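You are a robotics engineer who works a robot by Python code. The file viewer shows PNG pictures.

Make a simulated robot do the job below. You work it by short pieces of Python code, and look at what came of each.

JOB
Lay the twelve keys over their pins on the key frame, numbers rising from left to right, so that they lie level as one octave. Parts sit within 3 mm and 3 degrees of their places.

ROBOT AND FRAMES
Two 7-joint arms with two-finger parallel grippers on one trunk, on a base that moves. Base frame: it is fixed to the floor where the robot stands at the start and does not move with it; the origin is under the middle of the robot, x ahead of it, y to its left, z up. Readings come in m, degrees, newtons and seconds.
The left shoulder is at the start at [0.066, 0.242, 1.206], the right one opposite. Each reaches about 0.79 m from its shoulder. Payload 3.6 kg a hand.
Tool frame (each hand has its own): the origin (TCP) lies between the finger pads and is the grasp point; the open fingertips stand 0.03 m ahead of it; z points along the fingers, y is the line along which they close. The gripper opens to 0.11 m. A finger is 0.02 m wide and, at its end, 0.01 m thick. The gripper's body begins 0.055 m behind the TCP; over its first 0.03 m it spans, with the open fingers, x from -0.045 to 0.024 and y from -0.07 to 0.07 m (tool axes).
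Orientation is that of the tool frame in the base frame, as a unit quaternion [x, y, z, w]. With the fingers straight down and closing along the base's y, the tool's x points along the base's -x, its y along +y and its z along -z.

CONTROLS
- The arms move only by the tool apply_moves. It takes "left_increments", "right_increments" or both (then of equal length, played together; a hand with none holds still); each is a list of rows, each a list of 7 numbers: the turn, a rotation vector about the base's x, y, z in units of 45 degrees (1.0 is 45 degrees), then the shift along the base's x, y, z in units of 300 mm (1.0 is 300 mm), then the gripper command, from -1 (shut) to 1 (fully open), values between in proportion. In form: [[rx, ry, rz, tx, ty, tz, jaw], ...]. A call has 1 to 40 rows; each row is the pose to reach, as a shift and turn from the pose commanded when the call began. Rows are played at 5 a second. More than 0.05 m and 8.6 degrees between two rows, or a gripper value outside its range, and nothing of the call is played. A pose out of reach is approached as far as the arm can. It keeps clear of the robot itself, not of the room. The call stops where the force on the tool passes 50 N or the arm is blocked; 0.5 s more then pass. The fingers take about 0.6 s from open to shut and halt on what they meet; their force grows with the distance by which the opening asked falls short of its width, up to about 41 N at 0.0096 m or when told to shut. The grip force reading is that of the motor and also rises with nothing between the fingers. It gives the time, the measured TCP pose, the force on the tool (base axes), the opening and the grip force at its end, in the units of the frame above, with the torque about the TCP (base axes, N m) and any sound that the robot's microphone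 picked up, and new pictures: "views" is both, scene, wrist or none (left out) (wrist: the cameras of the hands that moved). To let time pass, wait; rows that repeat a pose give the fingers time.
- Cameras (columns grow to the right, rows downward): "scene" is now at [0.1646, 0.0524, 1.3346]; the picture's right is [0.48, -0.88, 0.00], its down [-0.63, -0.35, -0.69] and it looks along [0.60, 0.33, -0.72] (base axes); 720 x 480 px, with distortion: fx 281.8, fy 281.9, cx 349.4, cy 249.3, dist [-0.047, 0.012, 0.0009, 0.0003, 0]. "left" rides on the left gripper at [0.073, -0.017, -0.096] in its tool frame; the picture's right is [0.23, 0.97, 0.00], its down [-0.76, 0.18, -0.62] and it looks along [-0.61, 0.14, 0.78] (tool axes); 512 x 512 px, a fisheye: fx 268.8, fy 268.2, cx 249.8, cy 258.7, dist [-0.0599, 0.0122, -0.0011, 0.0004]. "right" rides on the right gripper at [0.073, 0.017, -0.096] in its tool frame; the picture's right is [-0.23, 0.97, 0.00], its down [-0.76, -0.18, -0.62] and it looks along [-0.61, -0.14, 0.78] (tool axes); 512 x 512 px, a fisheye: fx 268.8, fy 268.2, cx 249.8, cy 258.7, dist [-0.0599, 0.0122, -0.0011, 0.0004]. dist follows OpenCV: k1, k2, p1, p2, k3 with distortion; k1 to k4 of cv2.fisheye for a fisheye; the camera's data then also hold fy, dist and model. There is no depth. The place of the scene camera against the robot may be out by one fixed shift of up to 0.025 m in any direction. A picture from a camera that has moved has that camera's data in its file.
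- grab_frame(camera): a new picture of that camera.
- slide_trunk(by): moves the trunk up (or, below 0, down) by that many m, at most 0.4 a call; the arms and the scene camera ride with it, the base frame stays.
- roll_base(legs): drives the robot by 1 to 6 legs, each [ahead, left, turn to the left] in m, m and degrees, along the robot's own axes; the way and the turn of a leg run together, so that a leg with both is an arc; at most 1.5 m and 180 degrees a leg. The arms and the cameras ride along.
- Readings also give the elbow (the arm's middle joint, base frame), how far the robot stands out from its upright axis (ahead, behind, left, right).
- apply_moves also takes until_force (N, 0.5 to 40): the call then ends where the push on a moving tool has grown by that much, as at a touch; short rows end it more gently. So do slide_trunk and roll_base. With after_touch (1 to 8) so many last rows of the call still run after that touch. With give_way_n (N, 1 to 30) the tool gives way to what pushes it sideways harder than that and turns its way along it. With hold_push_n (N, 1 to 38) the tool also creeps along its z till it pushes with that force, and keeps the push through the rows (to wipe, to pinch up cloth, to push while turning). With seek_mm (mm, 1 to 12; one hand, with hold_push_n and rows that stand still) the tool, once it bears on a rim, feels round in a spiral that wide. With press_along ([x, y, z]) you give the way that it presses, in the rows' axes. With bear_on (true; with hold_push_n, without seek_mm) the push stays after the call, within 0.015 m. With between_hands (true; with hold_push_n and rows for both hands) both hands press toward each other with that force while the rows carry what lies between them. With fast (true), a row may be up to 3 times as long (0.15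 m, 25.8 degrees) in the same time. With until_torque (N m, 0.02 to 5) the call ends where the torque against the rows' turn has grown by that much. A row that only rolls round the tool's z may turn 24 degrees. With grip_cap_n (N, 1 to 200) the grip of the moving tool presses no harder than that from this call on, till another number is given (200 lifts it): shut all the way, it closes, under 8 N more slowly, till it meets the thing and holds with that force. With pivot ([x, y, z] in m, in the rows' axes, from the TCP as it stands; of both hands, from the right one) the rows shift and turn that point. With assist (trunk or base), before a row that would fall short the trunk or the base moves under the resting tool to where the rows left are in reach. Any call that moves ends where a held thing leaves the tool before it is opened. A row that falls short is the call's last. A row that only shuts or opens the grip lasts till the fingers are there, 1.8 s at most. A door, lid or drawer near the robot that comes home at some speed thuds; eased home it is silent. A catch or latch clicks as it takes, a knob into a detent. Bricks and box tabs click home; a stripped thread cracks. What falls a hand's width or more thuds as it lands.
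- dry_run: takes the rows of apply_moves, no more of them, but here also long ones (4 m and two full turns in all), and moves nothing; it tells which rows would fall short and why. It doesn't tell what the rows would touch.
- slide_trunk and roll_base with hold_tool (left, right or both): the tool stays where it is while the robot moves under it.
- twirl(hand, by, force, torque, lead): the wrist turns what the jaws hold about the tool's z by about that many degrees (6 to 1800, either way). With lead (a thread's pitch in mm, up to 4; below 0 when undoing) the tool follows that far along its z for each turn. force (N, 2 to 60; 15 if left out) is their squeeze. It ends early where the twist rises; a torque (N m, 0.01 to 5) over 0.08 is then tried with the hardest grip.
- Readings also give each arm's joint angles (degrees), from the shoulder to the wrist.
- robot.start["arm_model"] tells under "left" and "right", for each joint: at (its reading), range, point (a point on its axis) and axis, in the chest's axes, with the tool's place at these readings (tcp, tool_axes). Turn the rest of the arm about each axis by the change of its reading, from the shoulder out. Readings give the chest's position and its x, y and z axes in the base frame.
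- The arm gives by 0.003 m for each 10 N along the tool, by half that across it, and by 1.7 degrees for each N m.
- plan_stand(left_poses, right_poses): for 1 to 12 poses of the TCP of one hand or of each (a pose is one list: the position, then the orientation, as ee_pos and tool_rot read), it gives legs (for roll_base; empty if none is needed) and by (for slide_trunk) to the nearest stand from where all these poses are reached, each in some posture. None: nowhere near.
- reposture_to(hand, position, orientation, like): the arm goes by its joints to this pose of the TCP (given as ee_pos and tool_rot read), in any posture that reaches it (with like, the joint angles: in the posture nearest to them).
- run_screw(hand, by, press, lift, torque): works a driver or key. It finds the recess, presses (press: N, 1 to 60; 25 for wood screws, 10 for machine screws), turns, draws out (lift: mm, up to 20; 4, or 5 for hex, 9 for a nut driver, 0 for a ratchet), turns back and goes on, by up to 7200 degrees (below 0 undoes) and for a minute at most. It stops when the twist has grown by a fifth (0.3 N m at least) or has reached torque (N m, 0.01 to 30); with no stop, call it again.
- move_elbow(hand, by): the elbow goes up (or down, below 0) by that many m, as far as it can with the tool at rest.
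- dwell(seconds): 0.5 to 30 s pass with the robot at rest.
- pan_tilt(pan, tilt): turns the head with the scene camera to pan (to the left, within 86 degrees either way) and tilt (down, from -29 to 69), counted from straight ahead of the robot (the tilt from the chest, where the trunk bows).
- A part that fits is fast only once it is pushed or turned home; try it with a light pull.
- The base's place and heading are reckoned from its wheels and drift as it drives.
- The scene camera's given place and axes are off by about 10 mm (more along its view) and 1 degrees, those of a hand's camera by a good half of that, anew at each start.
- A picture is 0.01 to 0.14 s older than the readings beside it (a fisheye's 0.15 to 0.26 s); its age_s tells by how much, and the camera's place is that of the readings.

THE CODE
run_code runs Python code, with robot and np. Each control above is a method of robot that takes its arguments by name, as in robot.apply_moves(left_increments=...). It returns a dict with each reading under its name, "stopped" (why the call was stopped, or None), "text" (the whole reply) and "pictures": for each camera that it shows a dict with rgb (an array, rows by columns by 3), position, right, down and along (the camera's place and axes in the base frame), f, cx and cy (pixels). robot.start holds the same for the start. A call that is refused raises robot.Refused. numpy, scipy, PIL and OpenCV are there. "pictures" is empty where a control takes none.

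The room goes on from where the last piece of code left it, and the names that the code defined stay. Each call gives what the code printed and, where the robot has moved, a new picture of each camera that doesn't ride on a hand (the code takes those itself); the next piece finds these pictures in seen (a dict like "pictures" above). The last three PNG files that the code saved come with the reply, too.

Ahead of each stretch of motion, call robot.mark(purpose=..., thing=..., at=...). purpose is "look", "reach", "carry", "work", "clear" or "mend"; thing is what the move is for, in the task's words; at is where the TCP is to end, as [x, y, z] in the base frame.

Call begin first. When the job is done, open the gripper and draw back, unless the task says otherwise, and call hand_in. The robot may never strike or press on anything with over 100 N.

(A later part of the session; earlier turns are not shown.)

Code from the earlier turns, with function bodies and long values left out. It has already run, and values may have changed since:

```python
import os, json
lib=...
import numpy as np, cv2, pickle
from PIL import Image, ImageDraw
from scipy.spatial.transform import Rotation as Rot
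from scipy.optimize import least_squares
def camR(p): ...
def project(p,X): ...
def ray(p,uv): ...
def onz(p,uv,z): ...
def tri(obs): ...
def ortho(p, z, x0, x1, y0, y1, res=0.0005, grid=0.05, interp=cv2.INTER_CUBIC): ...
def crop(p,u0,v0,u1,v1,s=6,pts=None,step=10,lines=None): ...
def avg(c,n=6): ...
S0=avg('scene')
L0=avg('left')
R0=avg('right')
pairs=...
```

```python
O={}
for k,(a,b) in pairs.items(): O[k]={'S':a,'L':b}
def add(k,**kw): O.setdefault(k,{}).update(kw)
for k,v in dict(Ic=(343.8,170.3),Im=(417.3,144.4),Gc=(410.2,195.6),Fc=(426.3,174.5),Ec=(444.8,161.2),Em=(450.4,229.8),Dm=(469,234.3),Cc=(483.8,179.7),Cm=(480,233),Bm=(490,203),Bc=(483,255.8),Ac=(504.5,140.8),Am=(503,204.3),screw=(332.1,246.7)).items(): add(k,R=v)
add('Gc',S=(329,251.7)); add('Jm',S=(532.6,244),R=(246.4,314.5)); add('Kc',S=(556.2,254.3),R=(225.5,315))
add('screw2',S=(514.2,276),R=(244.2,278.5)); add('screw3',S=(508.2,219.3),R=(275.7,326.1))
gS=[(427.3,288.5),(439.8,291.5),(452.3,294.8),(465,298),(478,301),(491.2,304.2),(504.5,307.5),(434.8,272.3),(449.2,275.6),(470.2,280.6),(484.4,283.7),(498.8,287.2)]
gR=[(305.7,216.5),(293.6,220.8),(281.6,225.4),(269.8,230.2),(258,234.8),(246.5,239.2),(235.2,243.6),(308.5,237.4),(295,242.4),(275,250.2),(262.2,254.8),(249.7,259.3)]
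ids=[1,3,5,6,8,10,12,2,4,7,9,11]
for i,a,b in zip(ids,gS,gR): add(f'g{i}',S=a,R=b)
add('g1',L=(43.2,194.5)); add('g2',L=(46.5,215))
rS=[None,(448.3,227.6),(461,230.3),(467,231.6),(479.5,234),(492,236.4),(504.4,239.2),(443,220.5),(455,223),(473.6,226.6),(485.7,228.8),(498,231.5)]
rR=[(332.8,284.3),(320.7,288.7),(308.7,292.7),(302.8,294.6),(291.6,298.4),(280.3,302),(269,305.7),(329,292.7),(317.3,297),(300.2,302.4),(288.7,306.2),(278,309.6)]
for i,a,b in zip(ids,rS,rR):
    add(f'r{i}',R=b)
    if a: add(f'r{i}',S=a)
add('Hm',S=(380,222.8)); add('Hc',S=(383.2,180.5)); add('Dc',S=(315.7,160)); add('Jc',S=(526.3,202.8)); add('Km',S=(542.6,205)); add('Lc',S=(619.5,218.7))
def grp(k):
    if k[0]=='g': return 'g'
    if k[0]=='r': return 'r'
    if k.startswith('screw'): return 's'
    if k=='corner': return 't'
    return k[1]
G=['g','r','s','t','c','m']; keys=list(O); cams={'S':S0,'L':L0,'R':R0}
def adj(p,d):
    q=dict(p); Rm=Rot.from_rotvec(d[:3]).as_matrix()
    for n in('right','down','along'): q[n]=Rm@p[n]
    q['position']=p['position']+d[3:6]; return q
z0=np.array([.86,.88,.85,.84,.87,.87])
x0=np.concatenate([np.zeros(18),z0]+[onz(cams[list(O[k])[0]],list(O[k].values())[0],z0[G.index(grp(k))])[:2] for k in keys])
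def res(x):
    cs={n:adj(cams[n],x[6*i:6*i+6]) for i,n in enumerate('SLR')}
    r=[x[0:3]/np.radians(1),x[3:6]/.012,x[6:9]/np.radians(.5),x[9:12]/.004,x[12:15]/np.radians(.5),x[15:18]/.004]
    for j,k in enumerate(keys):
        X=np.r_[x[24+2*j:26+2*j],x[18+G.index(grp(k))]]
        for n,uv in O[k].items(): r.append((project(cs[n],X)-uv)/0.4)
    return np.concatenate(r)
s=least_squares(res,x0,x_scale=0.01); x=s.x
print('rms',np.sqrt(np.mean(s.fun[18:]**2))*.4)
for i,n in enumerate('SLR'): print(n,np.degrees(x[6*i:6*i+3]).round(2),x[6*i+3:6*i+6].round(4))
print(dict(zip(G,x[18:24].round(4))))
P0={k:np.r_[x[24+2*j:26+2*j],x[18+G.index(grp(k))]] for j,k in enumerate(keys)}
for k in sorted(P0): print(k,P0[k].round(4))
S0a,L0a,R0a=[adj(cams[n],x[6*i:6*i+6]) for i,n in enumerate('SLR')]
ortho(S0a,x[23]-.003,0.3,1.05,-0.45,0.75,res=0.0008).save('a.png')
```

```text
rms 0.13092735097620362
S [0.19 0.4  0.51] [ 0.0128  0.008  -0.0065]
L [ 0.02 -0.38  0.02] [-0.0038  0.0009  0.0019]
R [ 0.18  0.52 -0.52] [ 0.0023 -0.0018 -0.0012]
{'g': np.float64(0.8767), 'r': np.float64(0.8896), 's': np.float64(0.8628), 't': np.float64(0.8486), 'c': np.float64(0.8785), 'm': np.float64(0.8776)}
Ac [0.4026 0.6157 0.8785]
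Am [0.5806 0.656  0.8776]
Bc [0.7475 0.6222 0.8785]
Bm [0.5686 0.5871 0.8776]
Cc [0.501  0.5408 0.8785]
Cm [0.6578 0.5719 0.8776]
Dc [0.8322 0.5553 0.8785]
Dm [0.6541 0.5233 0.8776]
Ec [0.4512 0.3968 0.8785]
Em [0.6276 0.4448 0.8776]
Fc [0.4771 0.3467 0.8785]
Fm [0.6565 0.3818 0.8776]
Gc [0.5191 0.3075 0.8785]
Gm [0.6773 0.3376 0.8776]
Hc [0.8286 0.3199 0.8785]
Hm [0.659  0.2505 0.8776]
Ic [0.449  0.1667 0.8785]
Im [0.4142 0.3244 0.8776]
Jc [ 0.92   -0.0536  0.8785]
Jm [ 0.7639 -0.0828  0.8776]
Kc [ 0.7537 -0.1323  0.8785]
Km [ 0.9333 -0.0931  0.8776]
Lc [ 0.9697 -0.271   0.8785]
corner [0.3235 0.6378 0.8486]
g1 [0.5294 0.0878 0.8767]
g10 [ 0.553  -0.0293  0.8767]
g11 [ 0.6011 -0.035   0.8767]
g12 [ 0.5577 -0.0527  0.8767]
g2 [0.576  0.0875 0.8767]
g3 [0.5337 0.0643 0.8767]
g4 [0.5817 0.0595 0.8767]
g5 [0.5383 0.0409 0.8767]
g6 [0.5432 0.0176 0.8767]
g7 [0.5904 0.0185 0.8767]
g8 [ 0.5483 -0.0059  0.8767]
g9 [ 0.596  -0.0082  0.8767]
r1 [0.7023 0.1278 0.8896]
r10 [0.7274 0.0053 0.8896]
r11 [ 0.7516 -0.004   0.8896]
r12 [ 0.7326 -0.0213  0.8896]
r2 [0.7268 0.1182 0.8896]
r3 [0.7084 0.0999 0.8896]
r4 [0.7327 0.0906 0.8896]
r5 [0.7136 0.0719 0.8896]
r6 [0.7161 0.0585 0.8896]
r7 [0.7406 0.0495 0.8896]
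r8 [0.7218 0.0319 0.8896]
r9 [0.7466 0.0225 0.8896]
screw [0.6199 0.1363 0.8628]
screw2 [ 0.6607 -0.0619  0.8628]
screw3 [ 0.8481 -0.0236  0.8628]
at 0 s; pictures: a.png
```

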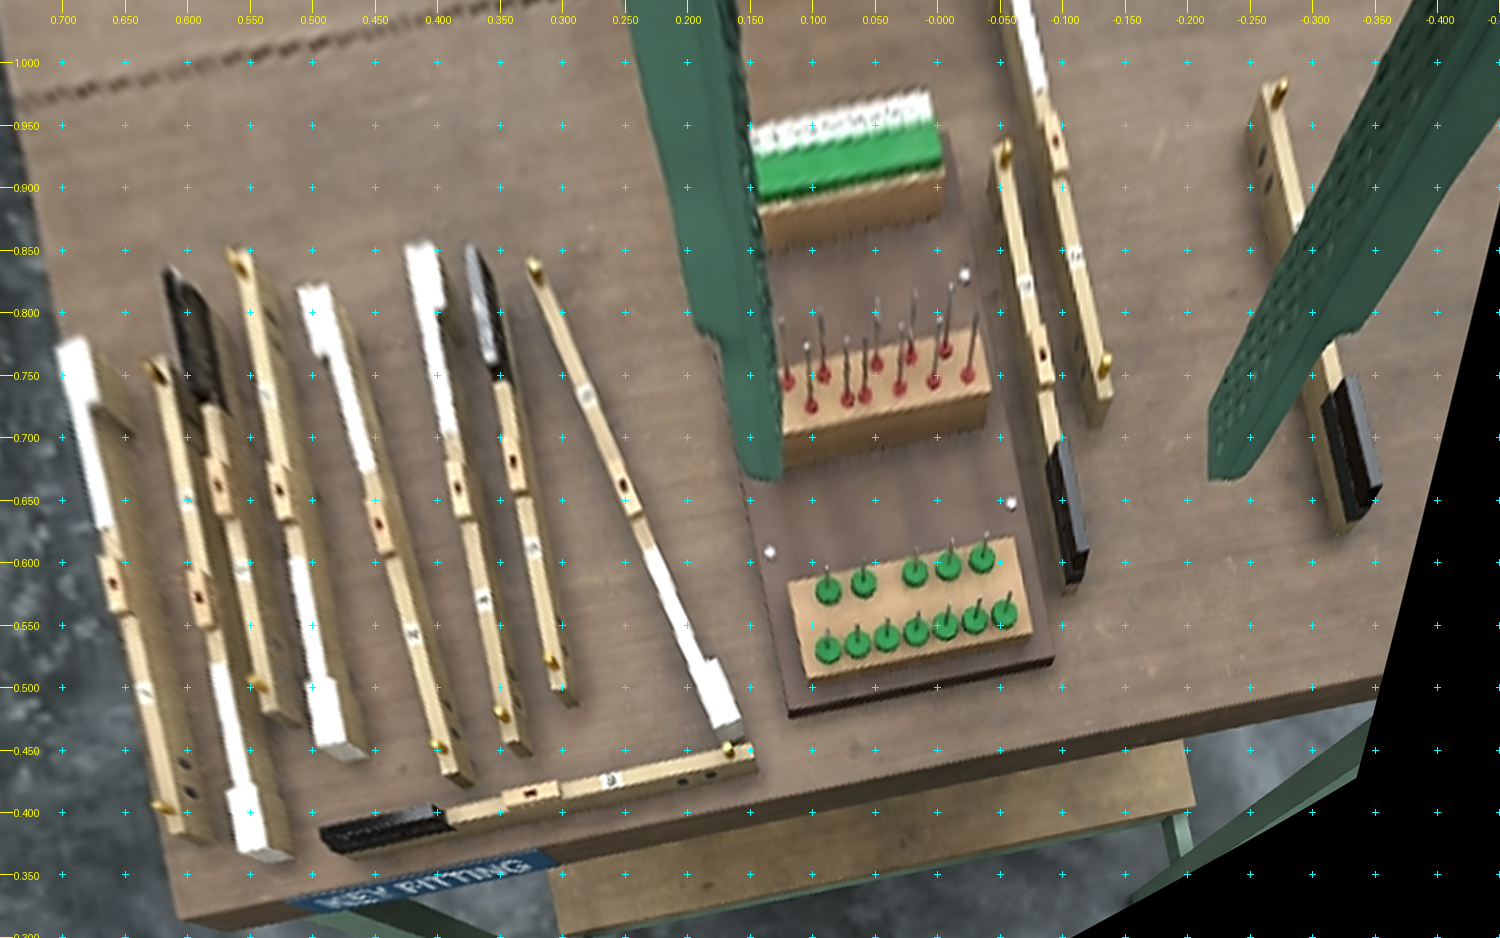

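```python
Rdown=Rot.from_quat([0,1,0,0])
def ori(yaw,pitch=0):
    return Rot.from_euler('z',yaw,degrees=True)*Rot.from_euler('y',-pitch,degrees=True)*Rdown
def pose(x,y,z,yaw,pitch=0): return [x,y,z]+list(ori(yaw,pitch).as_quat())
zg=0.895
pk={'A':pose(.56,.65,zg,192),'B':pose(.59,.59,zg,11),'C':pose(.64,.57,zg,191),'D':pose(.67,.53,zg,10),'E':pose(.61,.44,zg,195),'F':pose(.64,.38,zg,191),'G':pose(.66,.335,zg,191),'H':pose(.68,.26,zg,22),'I':pose(.42,.305,zg,-78)}
fr={'1':pose(.725,.132,.95,11.5),'7':pose(.76,.053,.95,11.5),'12':pose(.755,-.017,.95,11.5)}
rk={'J':pose(.78,-.08,zg,11),'K':pose(.91,-.10,zg,192),'L':pose(.83,-.30,zg,11)}
def ps(**kw):
    try:
        r=robot.plan_stand(**kw); print(r.get('text') if isinstance(r,dict) else r)
    except Exception as e: print('ERR',e)
ps(left_poses=list(pk.values())+list(fr.values()))
ps(left_poses=list(pk.values())+list(fr.values()),right_poses=list(rk.values())+list(fr.values()))
ps(right_poses=list(rk.values())+list(fr.values()))
ps(left_poses=list(fr.values()))
ps(left_poses=list(pk.values()))
ps(left_poses=[pose(.9,.25,.95,0)])
ps(left_poses=[pose(.9,.25,.7,0)])
print([m for m in dir(robot) if not m.startswith('_')])
```

```text
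legs: [[0.3, 0.0, 0.0]]
by: 0.1
legs: [[0.3, 0.0, 0.0], [0.0, 0.0, 15.0]]
by: 0.1
legs: [[0.225, 0.0, 0.0], [0.0, 0.0, 30.0]]
by: -0.1
legs: [[0.225, -0.15, 0.0]]
by: 0.0
legs: [[0.15, 0.15, 0.0]]
by: 0.0
legs: [[0.3, 0.0, 0.0], [0.0, 0.0, -15.0]]
by: 0.0
legs: [[0.15, 0.0, 0.0], [0.0, 0.0, -30.0]]
by: -0.3
['Refused', 'start']
at 0 s; pictures: scene
```

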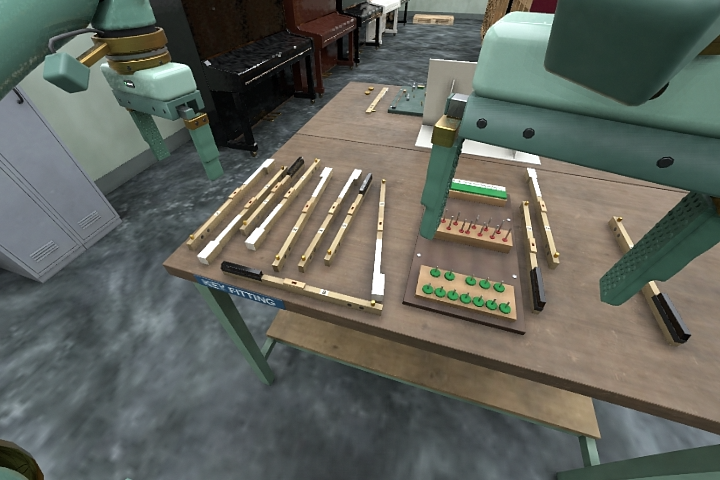

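```python
crop(R0,60,0,460,260,3.5,step=20).save('a.png')
crop(L0,0,0,400,170,3.5,step=20).save('b.png')
crop(S0,150,250,720,480,2.5,step=20).save('c.png')
```

```text
at 0 s; pictures: a.png, b.png, c.png
```

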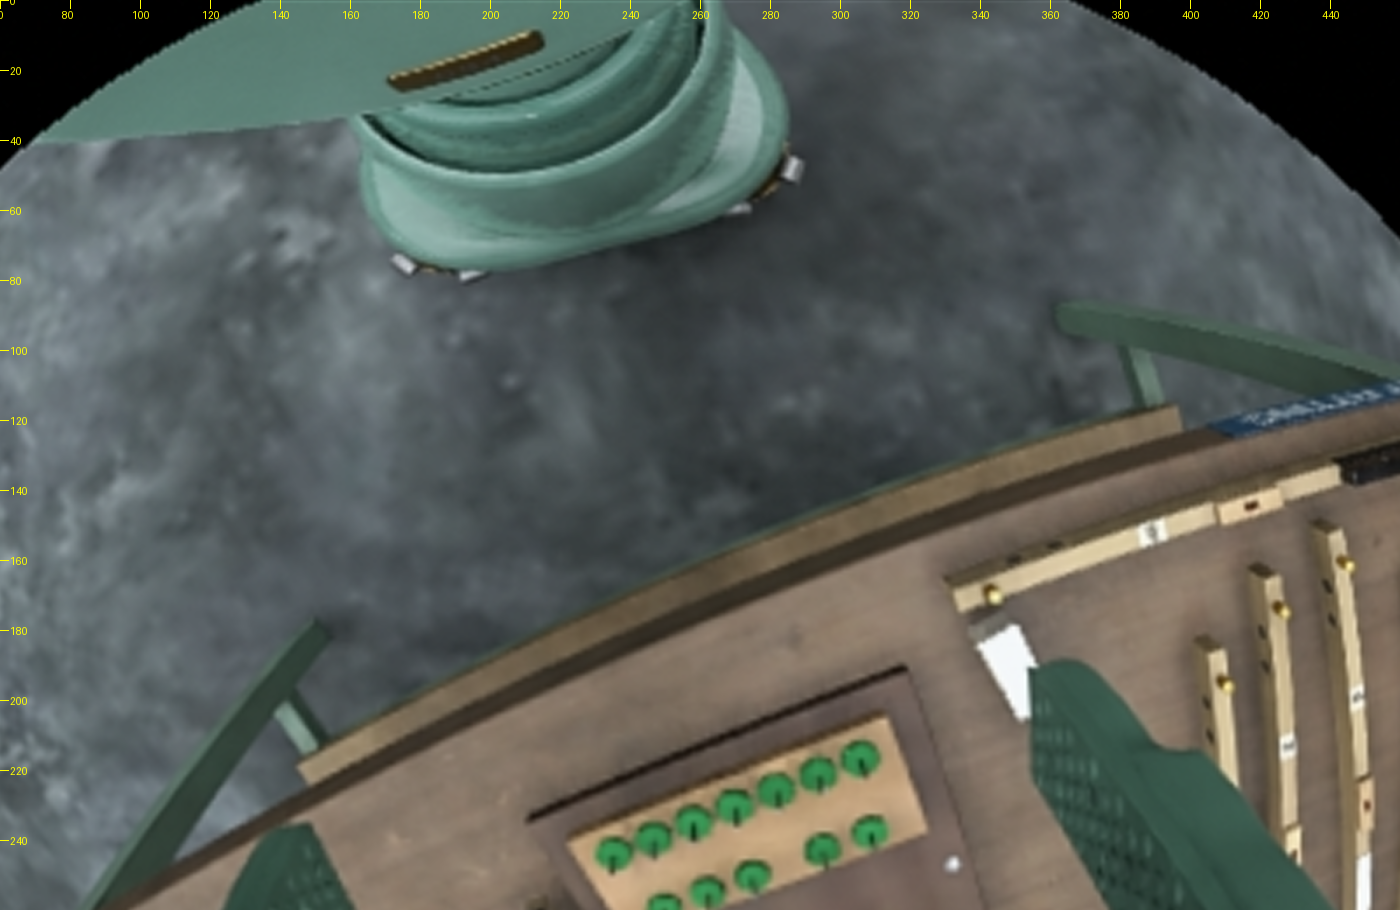

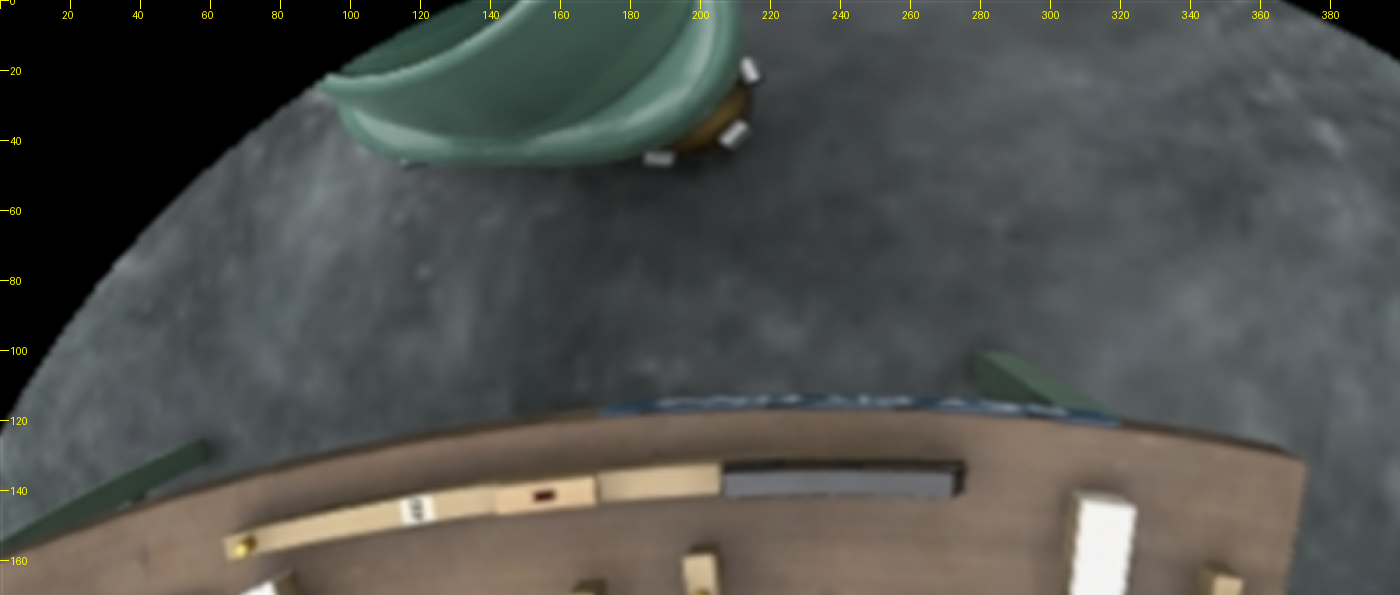

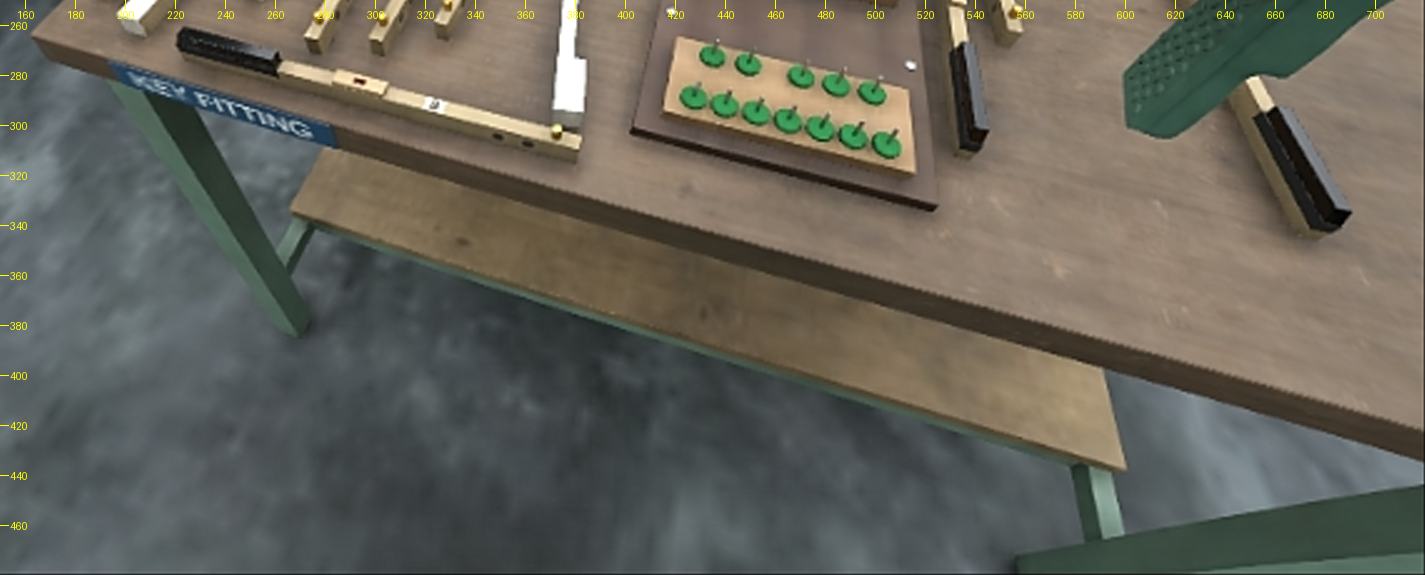

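```python
cb,sb=np.cos(np.radians(11.5)),np.sin(np.radians(11.5))
def uv_(X): return np.round([X[0]*cb+X[1]*sb,-X[0]*sb+X[1]*cb,X[2]],3)
for n,ob in {'shelfL':[(S0a,(266,334)),(R0a,(396.5,115.5))],'shelfR':[(S0a,(600,437)),(R0a,(145,219))]}.items():
    X,e=tri(ob); print(n,X.round(3),uv_(X),e)
print('legL',uv_(onz(S0a,(269,384),0)),uv_(onz(R0a,(362,89),0)),'legR',uv_(onz(R0a,(151,178),0)))
for n,ob in {'wheelL':[(R0a,(286,48)),(L0a,(210,38))],'wheelL2':[(R0a,(271,59)),(L0a,(188,45))],'wheelR':[(R0a,(194,78)),(L0a,(118,47))]}.items():
    X,e=tri(ob); print(n,X.round(3),e)
for z in(.1,.2,.3,.4,.6,.8):
    print(z,onz(R0a,(232,69),z).round(3),onz(R0a,(222,49),z).round(3),onz(R0a,(216,33),z).round(3),onz(L0a,(150,47),z).round(3),onz(L0a,(100,26),z).round(3))
print(onz(R0a,(180,29),1.0),onz(R0a,(180,29),1.1))
```

```text
shelfL [0.476 0.635 0.245] [0.593 0.528 0.245] [array([-0.2, -0.3]), array([-0.3, -0.1])]
shelfR [ 0.751 -0.606  0.194] [ 0.615 -0.744  0.194] [array([0.3, 0.1]), array([ 0.1, -0.1])]
legL [0.472 0.507 0.   ] [0.48  0.501 0.   ] legR [ 0.48  -0.688  0.   ]
wheelL [0.136 0.235 0.11 ] [array([0.1, 0.4]), array([ 0.1, -0.4])]
wheelL2 [0.18  0.158 0.131] [array([0.1, 0.4]), array([ 0.1, -0.4])]
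wheelR [ 0.182 -0.178  0.095] [array([0.3, 1.1]), array([ 0.2, -1.1])]
0.1 [ 0.185 -0.01   0.1  ] [ 0.077 -0.026  0.1  ] [-0.011 -0.031  0.1  ] [ 0.195 -0.016  0.1  ] [ 0.065 -0.301  0.1  ]
0.2 [ 0.193 -0.005  0.2  ] [ 0.094 -0.02   0.2  ] [ 0.013 -0.024  0.2  ] [0.205 0.024 0.2  ] [ 0.086 -0.236  0.2  ]
0.3 [ 0.201 -0.001  0.3  ] [ 0.111 -0.015  0.3  ] [ 0.037 -0.018  0.3  ] [0.214 0.064 0.3  ] [ 0.107 -0.171  0.3  ]
0.4 [0.209 0.003 0.4  ] [ 0.127 -0.009  0.4  ] [ 0.062 -0.012  0.4  ] [0.224 0.103 0.4  ] [ 0.128 -0.106  0.4  ]
0.6 [0.224 0.012 0.6  ] [0.161 0.003 0.6  ] [0.11 0.   0.6 ] [0.244 0.183 0.6  ] [0.171 0.023 0.6  ]
0.8 [0.24  0.021 0.8  ] [0.195 0.014 0.8  ] [0.158 0.012 0.8  ] [0.264 0.262 0.8  ] [0.213 0.152 0.8  ]
[ 0.18675007 -0.01073104  1.        ] [0.21739186 0.00716979 1.1       ]
at 0 s; pictures: none, as the robot has not moved
```

```python
AM=robot.start['arm_model']
def fk(h,q):
    m=AM[h]; Rm=np.eye(3); t=np.zeros(3); el=None
    for i in range(7):
        a=np.array(m['axis'][i]); a=a/np.linalg.norm(a); p=np.array(m['point'][i])
        if i==3: el=Rm@p+t
        Ri=Rot.from_rotvec(a*np.radians(q[i]-m['at'][i])).as_matrix()
        t=Rm@(p-Ri@p)+t; Rm=Rm@Ri
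    return Rm@np.array(m['tcp'])+t, Rm@np.array(m['tool_axes']).T, el
def chestT(bu,bv,hd,dz=0):
    # base at bench coords (bu,bv), heading hd (deg, base frame)
    Rz=Rot.from_euler('z',hd,degrees=True).as_matrix()
    Rc=Rz@Rot.from_euler('y',7.4,degrees=True).as_matrix()
    return Rc,np.array([bu*cb-bv*sb,bu*sb+bv*cb,0])+Rz@np.array([0.0428,-0.003,1.208+dz])
def ik(h,P,Rt,ch,q0):
    Rc,tc=ch; p=Rc.T@(np.array(P)-tc); Rl=Rc.T@Rt
    rg=np.array(AM[h]['range']); q0=np.clip(q0,rg[:,0]+3,rg[:,1]-3)
    def f(q):
        a,b,e=fk(h,q); return np.r_[(a-p)*1000,Rot.from_matrix(Rl.T@b).as_rotvec()*200,(q-q0)*0.003]
    s=least_squares(f,q0,bounds=(rg[:,0]+2,rg[:,1]-2),max_nfev=60)
    return s.x,np.linalg.norm(s.fun[:6])
sh={'left':np.array([0.0194,0.2414,0]),'right':np.array([0.0194,-0.242,0])}
pk={'A':pose(.53,.645,zg,192),'B':pose(.625,.598,zg,11),'C':pose(.62,.565,zg,191),'D':pose(.71,.533,zg,10),'E':pose(.57,.43,zg,195),'F':pose(.60,.37,zg,191),'G':pose(.64,.33,zg,191),'H':pose(.715,.272,zg,22),'I':pose(.422,.29,zg,-78)}
fr={'1':pose(.76,.14,.97,11.5),'7':pose(.775,.056,.97,11.5),'12':pose(.79,-.009,.97,11.5)}
rk={'J':pose(.80,-.076,zg,11),'K':pose(.875,-.106,zg,192),'L':pose(.85,-.296,zg,11)}
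for bu,bv,hd in [(.25,-.03,11.5),(.25,-.06,11.5),(.25,-.1,11.5),(.25,-.03,0),(.25,-.06,5)]:
    Rc,tc=chestT(bu,bv,hd); print(bu,bv,hd)
    for h,dd in(('left',{**pk,**fr}),('right',{**rk,**fr})):
        print('  ',h,{k:round(float(np.linalg.norm(np.array(v[:3])+[0,0,.19]-(Rc@sh[h]+tc))),3) for k,v in dd.items()})
m=AM['left']; print(np.linalg.norm(np.array(m['point'][3])-m['point'][1]),np.linalg.norm(np.array(m['point'][5])-m['point'][3]))
for q4 in(2,10,20,30,40,50,60):
    q=np.array(m['at']);q[3]=q4; a,b,e=fk('left',q); print(q4,np.linalg.norm(a-b[:,2]*.19-sh['left']))
```

```text
0.25 -0.03 11.5
   left {'A': 0.478, 'B': 0.505, 'C': 0.48, 'D': 0.533, 'E': 0.367, 'F': 0.371, 'G': 0.4, 'H': 0.467, 'I': 0.2, '1': 0.514, '7': 0.554, '12': 0.595}
   right {'J': 0.474, 'K': 0.538, 'L': 0.512, '1': 0.531, '7': 0.493, '12': 0.475}
0.25 -0.06 11.5
   left {'A': 0.498, 'B': 0.52, 'C': 0.494, 'D': 0.544, 'E': 0.376, 'F': 0.375, 'G': 0.4, 'H': 0.462, 'I': 0.201, '1': 0.501, '7': 0.538, '12': 0.577}
   right {'J': 0.478, 'K': 0.539, 'L': 0.502, '1': 0.547, '7': 0.505, '12': 0.483}
0.25 -0.1 11.5
   left {'A': 0.527, 'B': 0.543, 'C': 0.516, 'D': 0.56, 'E': 0.392, 'F': 0.384, 'G': 0.404, 'H': 0.459, 'I': 0.209, '1': 0.487, '7': 0.519, '12': 0.554}
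   right {'J': 0.485, 'K': 0.542, 'L': 0.491, '1': 0.569, '7': 0.522, '12': 0.496}
0.25 -0.03 0
   left {'A': 0.459, 'B': 0.476, 'C': 0.45, 'D': 0.497, 'E': 0.331, 'F': 0.331, 'G': 0.356, 'H': 0.42, 'I': 0.165, '1': 0.465, '7': 0.507, '12': 0.549}
   right {'J': 0.523, 'K': 0.587, 'L': 0.555, '1': 0.579, '7': 0.542, '12': 0.525}
0.25 -0.06 5
   left {'A': 0.487, 'B': 0.504, 'C': 0.477, 'D': 0.523, 'E': 0.356, 'F': 0.352, 'G': 0.375, 'H': 0.436, 'I': 0.182, '1': 0.474, '7': 0.511, '12': 0.551}
   right {'J': 0.505, 'K': 0.566, 'L': 0.526, '1': 0.573, '7': 0.532, '12': 0.511}
0.31341506026354254 0.28947070663540375
2 0.6009513679580383
10 0.6028377994294305
20 0.6010725632341269
30 0.5947401444162281
40 0.5838889747948782
50 0.5686020712373492
60 0.548996444043038
at 0 s; pictures: none, as the robot has not moved
```

```python
for dz in (0,0.05):
  ch=chestT(.25,-.065,9,dz); print('dz',dz)
  for h,dd in(('left',{**pk,**fr}),('right',{**rk,**fr})):
    q0=np.array(AM[h]['at'])
    for k,v in dd.items():
        Rt=Rot.from_quat(v[3:]).as_matrix(); best=None
        for j7 in(-120,-30,60,130):
            for base in ([60,50,-60,70,140,-110],[85,81,-51,108,162,-154],[100,20,-90,80,150,-100]):
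                q,e=ik(h,v[:3],Rt,ch,np.r_[base,j7])
                if best is None or e<best[1]-0.05: best=(q,e)
                if e<1: break
            if best[1]<1: break
        print(h,k,best[0].round(0),round(best[1],1),(ch[0]@fk(h,best[0])[2]+ch[1]).round(2))
```

```text
dz 0
left A [  52.   86.  -64.   80.  115.  -84. -159.] 0.0 [0.28 0.54 1.18]
left B [ 59.  70. -59.  73. 109. -97.  32.] 0.0 [0.35 0.53 1.14]
left C [  53.   71.  -53.   82.  108.  -99. -140.] 0.0 [0.34 0.53 1.13]
left D [ 72.  56. -71.  65. 108. -99.  39.] 0.0 [0.43 0.5  1.13]
left E [  51.   77.  -61.  115.  103.  -95. -108.] 0.0 [0.31 0.54 1.15]
left F [  53.   66.  -61.  116.  103. -105.  -99.] 0.0 [0.35 0.52 1.11]
left G [  59.   56.  -64.  110.  104. -110.  -93.] 0.0 [0.4  0.5  1.09]
left H [  73.   41.  -78.   94.  105. -106.   99.] 0.0 [0.49 0.45 1.11]
left I [ 112.   69. -145.  142.   88.  -72.    7.] 44.8 [0.36 0.53 1.21]
left 1 [ 97.  20. -97.  83. 121. -99.  96.] 0.0 [0.57 0.35 1.2 ]
left 7 [  95.    5.  -95.   70.  121. -102.   99.] 0.0 [0.59 0.28 1.19]
left 12 [  99.  -10. -104.   53.  129.  -95.   93.] 0.0 [0.59 0.2  1.21]
right J [ 83.  28. -90.  83. 108. -98.  84.] 0.0 [ 0.65 -0.32  1.13]
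right K [  77.   22.  -73.   60.  103. -106. -113.] 0.0 [ 0.65 -0.29  1.11]
right L [ 75.  50. -77.  76. 108. -99.  54.] 0.0 [ 0.6  -0.43  1.13]
right 1 [ 97.  -9. -99.  55. 125. -99.  91.] 0.0 [ 0.65 -0.12  1.2 ]
right 7 [  94.    8.  -94.   73.  120. -102.   94.] 0.0 [ 0.67 -0.21  1.19]
right 12 [  93.   19.  -92.   81.  119. -104.   92.] 0.0 [ 0.67 -0.27  1.18]
dz 0.05
left A [  46.   81.  -63.   75.  111.  -77. -163.] 0.0 [0.29 0.54 1.21]
left B [ 59.  67. -68.  68. 107. -86.  27.] 0.0 [0.36 0.52 1.17]
left C [  51.   68.  -58.   77.  103.  -90. -145.] 0.0 [0.34 0.52 1.17]
left D [ 68.  52. -72.  59. 105. -91.  34.] 0.0 [0.43 0.49 1.16]
left E [  46.   74.  -62.  111.   95.  -88. -112.] 0.0 [0.32 0.53 1.18]
left F [  48.   63.  -62.  111.   94.  -98. -104.] 0.0 [0.35 0.51 1.14]
left G [  53.   53.  -64.  106.   95. -104.  -98.] 0.0 [0.4  0.49 1.12]
left H [  64.   38.  -73.   90.   97. -103.   94.] 0.0 [0.48 0.43 1.12]
left I [  99.   66. -145.  142.   66.  -69.   19.] 19.2 [0.38 0.53 1.24]
left 1 [ 92.  19. -99.  80. 114. -94.  93.] 0.0 [0.57 0.35 1.22]
left 7 [ 91.   4. -99.  67. 116. -95.  95.] 0.0 [0.59 0.27 1.22]
left 12 [ 88. -10. -95.  49. 115. -98.  93.] 0.0 [0.59 0.19 1.2 ]
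right J [ 75.  26. -86.  78. 100. -96.  80.] 0.0 [ 0.64 -0.31  1.14]
right K [  73.   19.  -75.   53.   98.  -98. -120.] 0.0 [ 0.65 -0.28  1.14]
right L [ 70.  47. -76.  71. 102. -93.  49.] 0.0 [ 0.6  -0.42  1.15]
right 1 [  87.  -10.  -92.   51.  113. -100.   90.] 0.0 [ 0.64 -0.12  1.2 ]
right 7 [ 90.   7. -98.  70. 115. -95.  91.] 0.0 [ 0.67 -0.21  1.21]
right 12 [ 90.  18. -96.  78. 114. -96.  88.] 0.0 [ 0.67 -0.27  1.21]
at 0 s; pictures: none, as the robot has not moved
```

```python
robot.mark(purpose='reach',thing='keys and key frame',at=[0.56,0.49,1.145])
r=robot.roll_base(legs=[[0.252,-0.037,9.3]])
print(r['text'])
r=robot.pan_tilt(pan=12,tilt=52)
print(r['text'])
ST=r
S1=avg('scene');L1=avg('left');R1=avg('right')
for n,p in(('a',S1),('b',L1),('c',R1)):
    im=Image.fromarray(p['rgb']); im.resize((im.width*2,im.height*2),Image.LANCZOS).save(n+'.png')
```

```text
time: 3.5
left_ee_pos: [0.5624, 0.4865, 1.1443]
left_tool_rot: [-0.074, 0.997, 0.0, 0.0]
left_force: [-0.7, 0.6, 0.5]
left_ft_torque: [-0.04, -0.01, -0.05]
left_finger_gap: 0.1099
left_grasp_force: 0.1
left_joint angles: [84.6, 81.3, -51.5, 107.9, 162.0, -154.3, 92.9]
left_elbow: [0.3086, 0.5437, 1.2106]
right_ee_pos: [0.5906, 0.0605, 1.2063]
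right_tool_rot: [-0.075, 0.997, 0.001, 0.0]
right_force: [-0.1, -0.1, 0.3]
right_ft_torque: [-0.03, -0.03, -0.01]
right_finger_gap: 0.1099
right_grasp_force: 0.1
right_joint angles: [137.6, 8.4, -96.7, 99.4, 160.8, -101.6, 118.0]
right_elbow: [0.5928, -0.225, 1.4064]
trunk travel left (down, up): [-0.322, 0.441]
robot x, y, heading: [0.255, -0.0144, 8.8]
stands out: [0.43, 0.308, 0.613, 0.313]
chest position: [0.299, -0.0113, 1.2092]
chest axes: [[0.9807, 0.1473, -0.1284], [-0.1485, 0.9889, -0.0001], [0.1269, 0.0192, 0.9917]]
head pan, tilt: [28.9, 46.4]
time: 4.7
left_ee_pos: [0.5627, 0.4866, 1.144]
left_tool_rot: [-0.074, 0.997, 0.0, 0.0]
left_force: [0.0, 0.6, -1.1]
left_ft_torque: [0.02, 0.02, -0.01]
left_finger_gap: 0.1099
left_grasp_force: 0.0
left_joint angles: [84.6, 81.3, -51.5, 107.9, 162.0, -154.3, 92.8]
left_elbow: [0.3086, 0.5437, 1.2106]
right_ee_pos: [0.5909, 0.0606, 1.2061]
right_tool_rot: [-0.075, 0.997, 0.001, 0.0]
right_force: [0.0, 0.3, 0.3]
right_ft_torque: [0.0, -0.01, 0.0]
right_finger_gap: 0.1099
right_grasp_force: 0.1
right_joint angles: [137.6, 8.4, -96.7, 99.4, 160.8, -101.6, 118.0]
right_elbow: [0.5928, -0.225, 1.4064]
trunk travel left (down, up): [-0.322, 0.441]
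robot x, y, heading: [0.2548, -0.0144, 8.8]
stands out: [0.43, 0.308, 0.613, 0.313]
chest position: [0.2992, -0.0111, 1.2091]
chest axes: [[0.9807, 0.1472, -0.1288], [-0.1485, 0.9889, -0.0002], [0.1274, 0.0193, 0.9917]]
head pan, tilt: [12.1, 52.0]
scene noise 0.6690050909436757
left noise 3.603143792984781
right noise 2.85429165672916
at 5 s; pictures: scene, a.png, b.png, c.png
```

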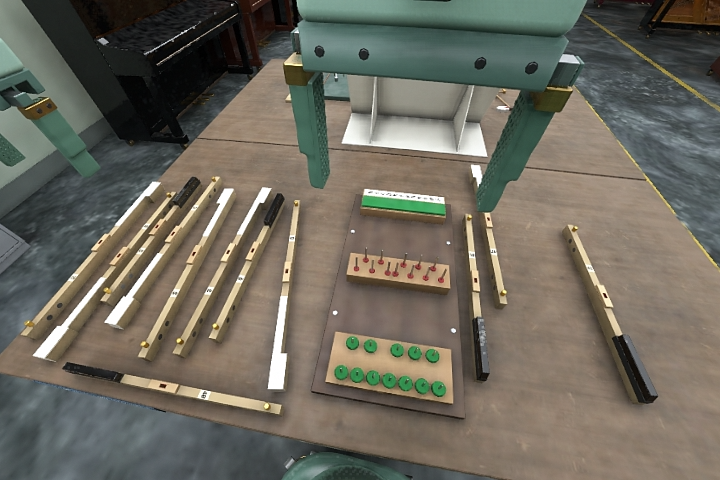

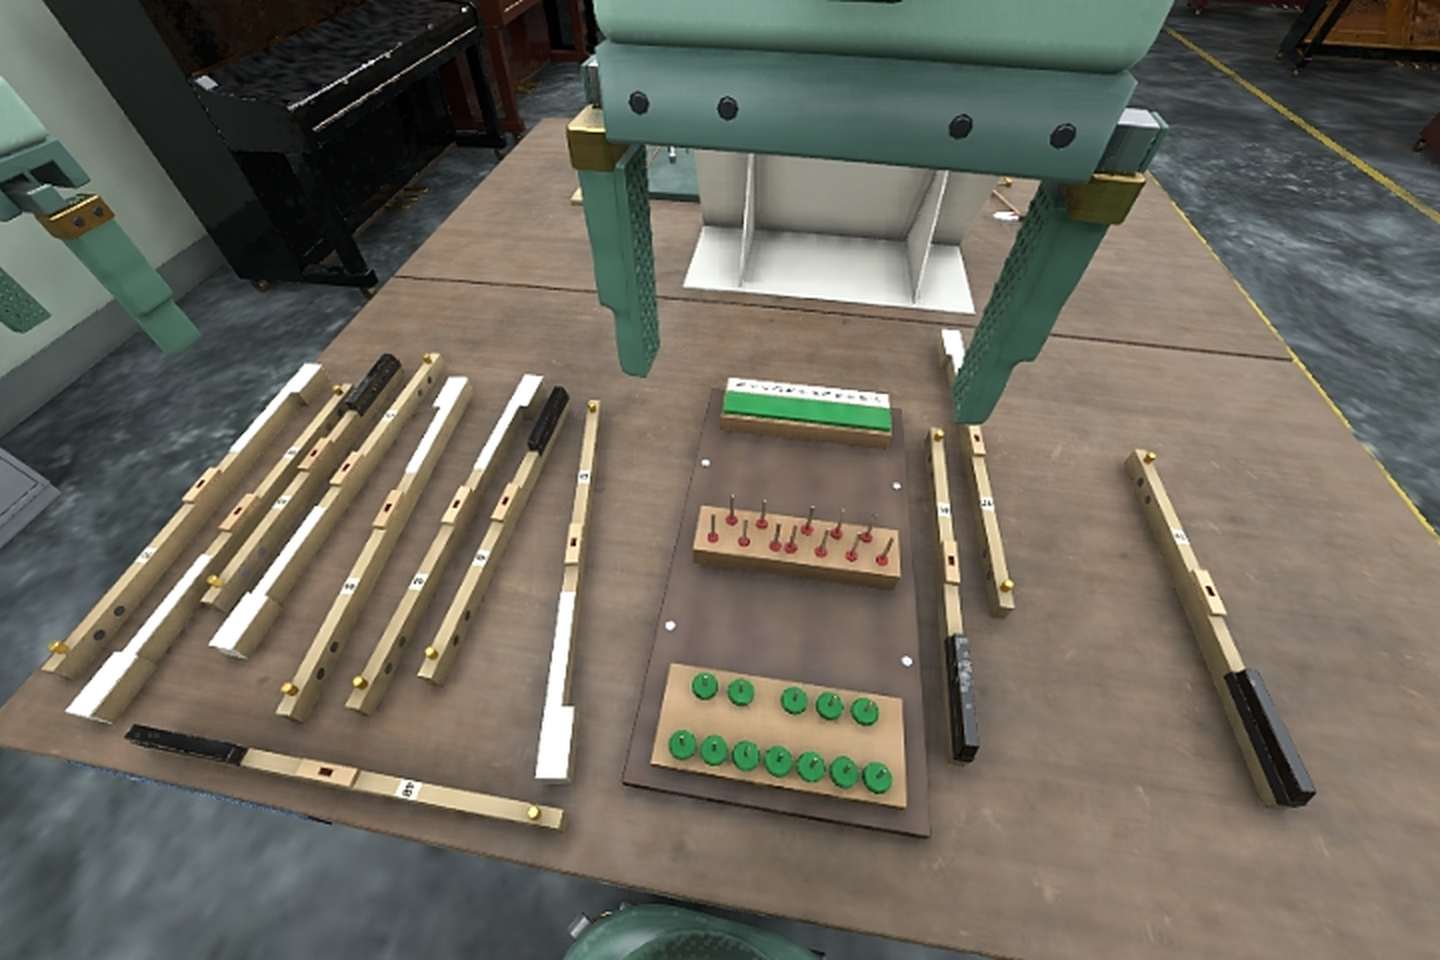

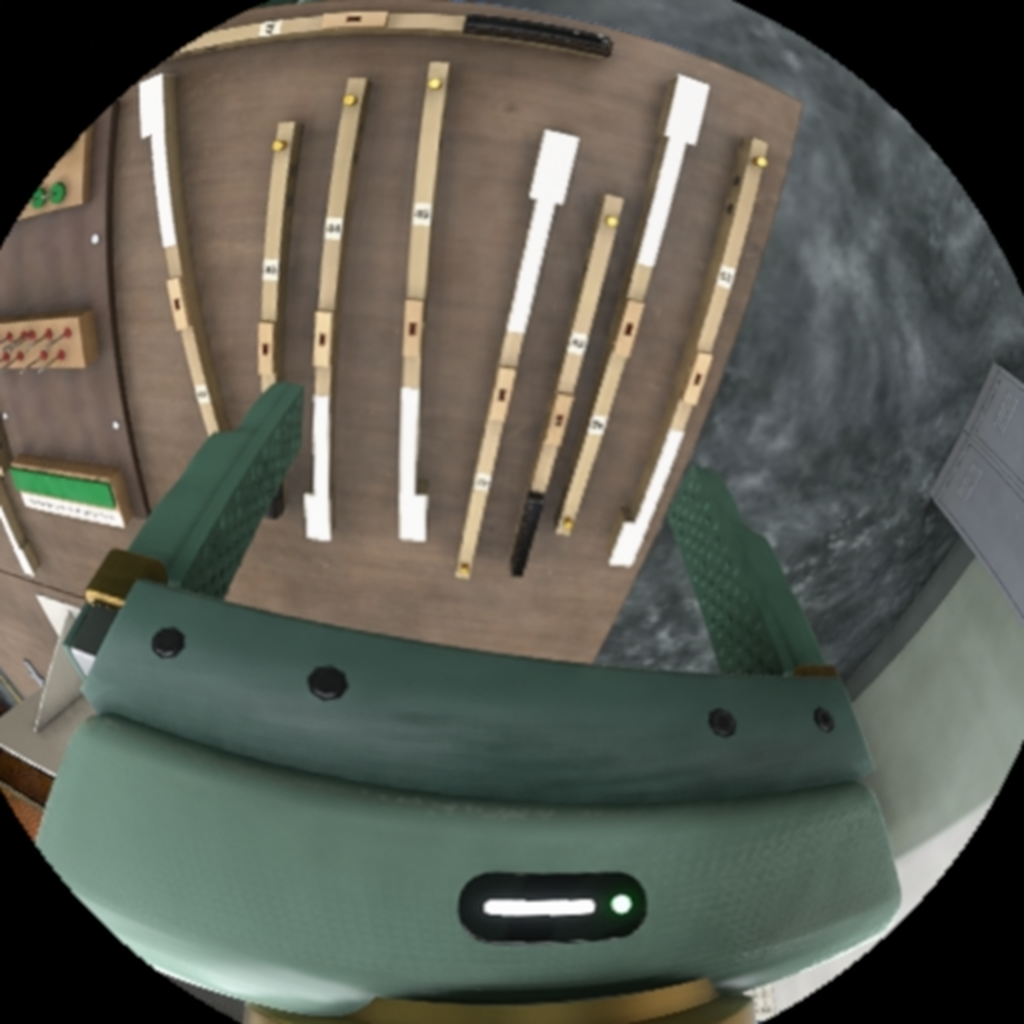

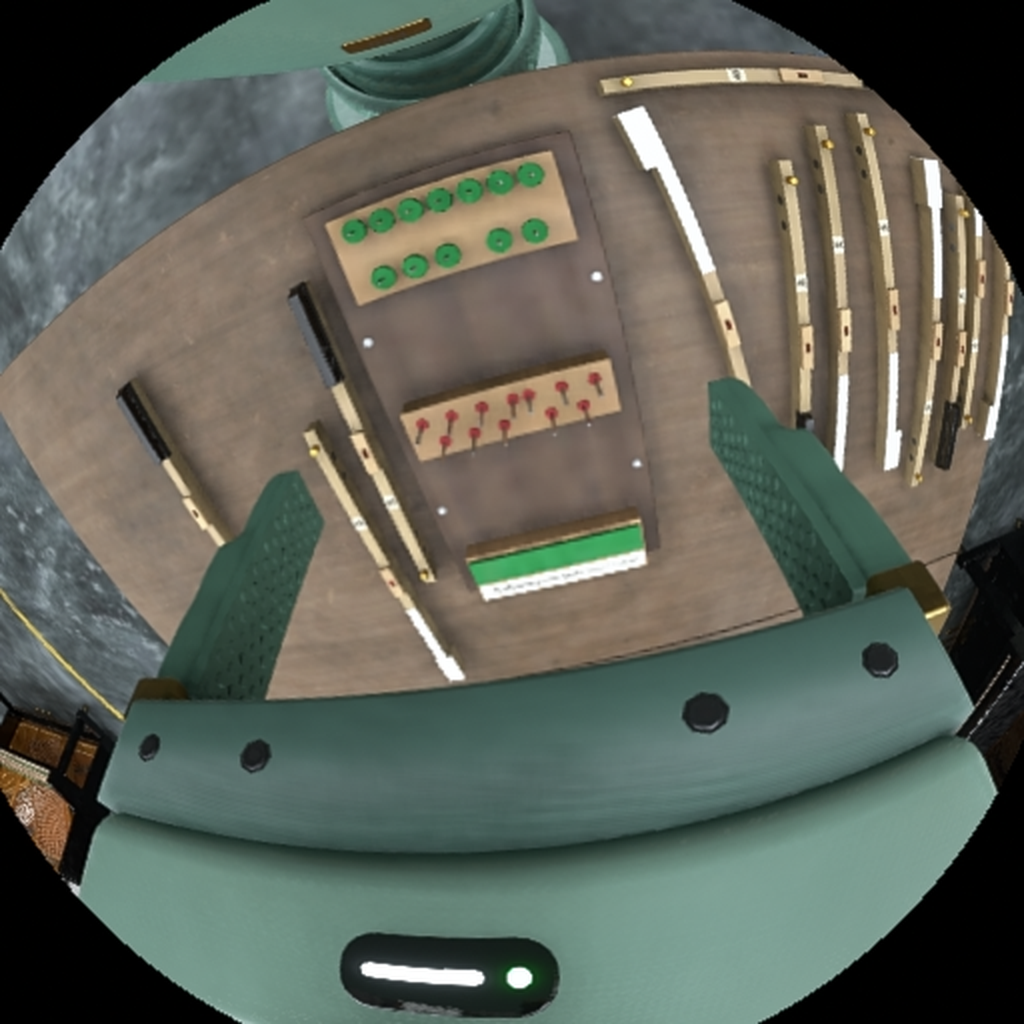

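```python
labS={'A':(73.5,277.5),'B':(147,226),'C':(141.5,250.5),'D':(195.5,207.3),'E':(175,293),'F':(209.5,290.5),'G':(241,278.5),'H':(292,238.5),'I':(204,395),'J':(472,255),'K':(493.5,251.5),'L':(590.5,268.5)}
labL={'A':(363,138),'B':(298.7,212),'C':(289,171.5),'D':(241.2,241),'E':(211.3,107),'F':(166.8,114),'G':(135.8,135),'H':(101,197),'I':(135,14)}
yaw0={'A':193,'B':11,'C':191,'D':10,'E':195,'F':191,'G':191,'H':22,'I':-77.6,'J':10.6,'K':192,'L':10}
def patch(p,C,yaw,hw,hl,res):
    a=np.array([np.cos(np.radians(yaw)),np.sin(np.radians(yaw)),0]); b=np.array([a[1],-a[0],0])
    s=np.arange(hl,-hl,-res); t=np.arange(-hw,hw,res)
    X=C+s[:,None,None]*a+t[None,:,None]*b
    uv=project(p,X).astype(np.float32); return cv2.remap(p['rgb'],uv[...,0],uv[...,1],cv2.INTER_LANCZOS4)
S1m=avg('scene',12);L1m=avg('left',20)
rows=[]
for p,lab in((S1m,labS),(L1m,labL)):
    row=[]
    for k in 'ABCDEFGHIJKL':
        if k in lab:
            im=patch(p,onz(p,lab[k],.873),yaw0[k],.012,.012,.0001)[:240,:240]
            im=np.clip((im.astype(float)-90)*1.6,0,255).astype(np.uint8)
        else: im=np.zeros((240,240,3),np.uint8)
        im=np.ascontiguousarray(im); cv2.putText(im,k,(5,25),0,0.9,(0,255,255),2); row.append(im)
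    rows+= [np.hstack(row[:6]),np.hstack(row[6:])]
Image.fromarray(np.vstack([rows[0],rows[2],rows[1],rows[3]])).resize((960,640),Image.LANCZOS).save('a.png')
crop(S1m,300,180,520,420,6).save('b.png')
crop(avg('right',12),140,55,340,310,5.5).save('c.png')
```

```text
scene noise 0.7220409708189719
left noise 5.031861402249912
right noise 3.4256402262987327
at 5 s; pictures: a.png, b.png, c.png
```

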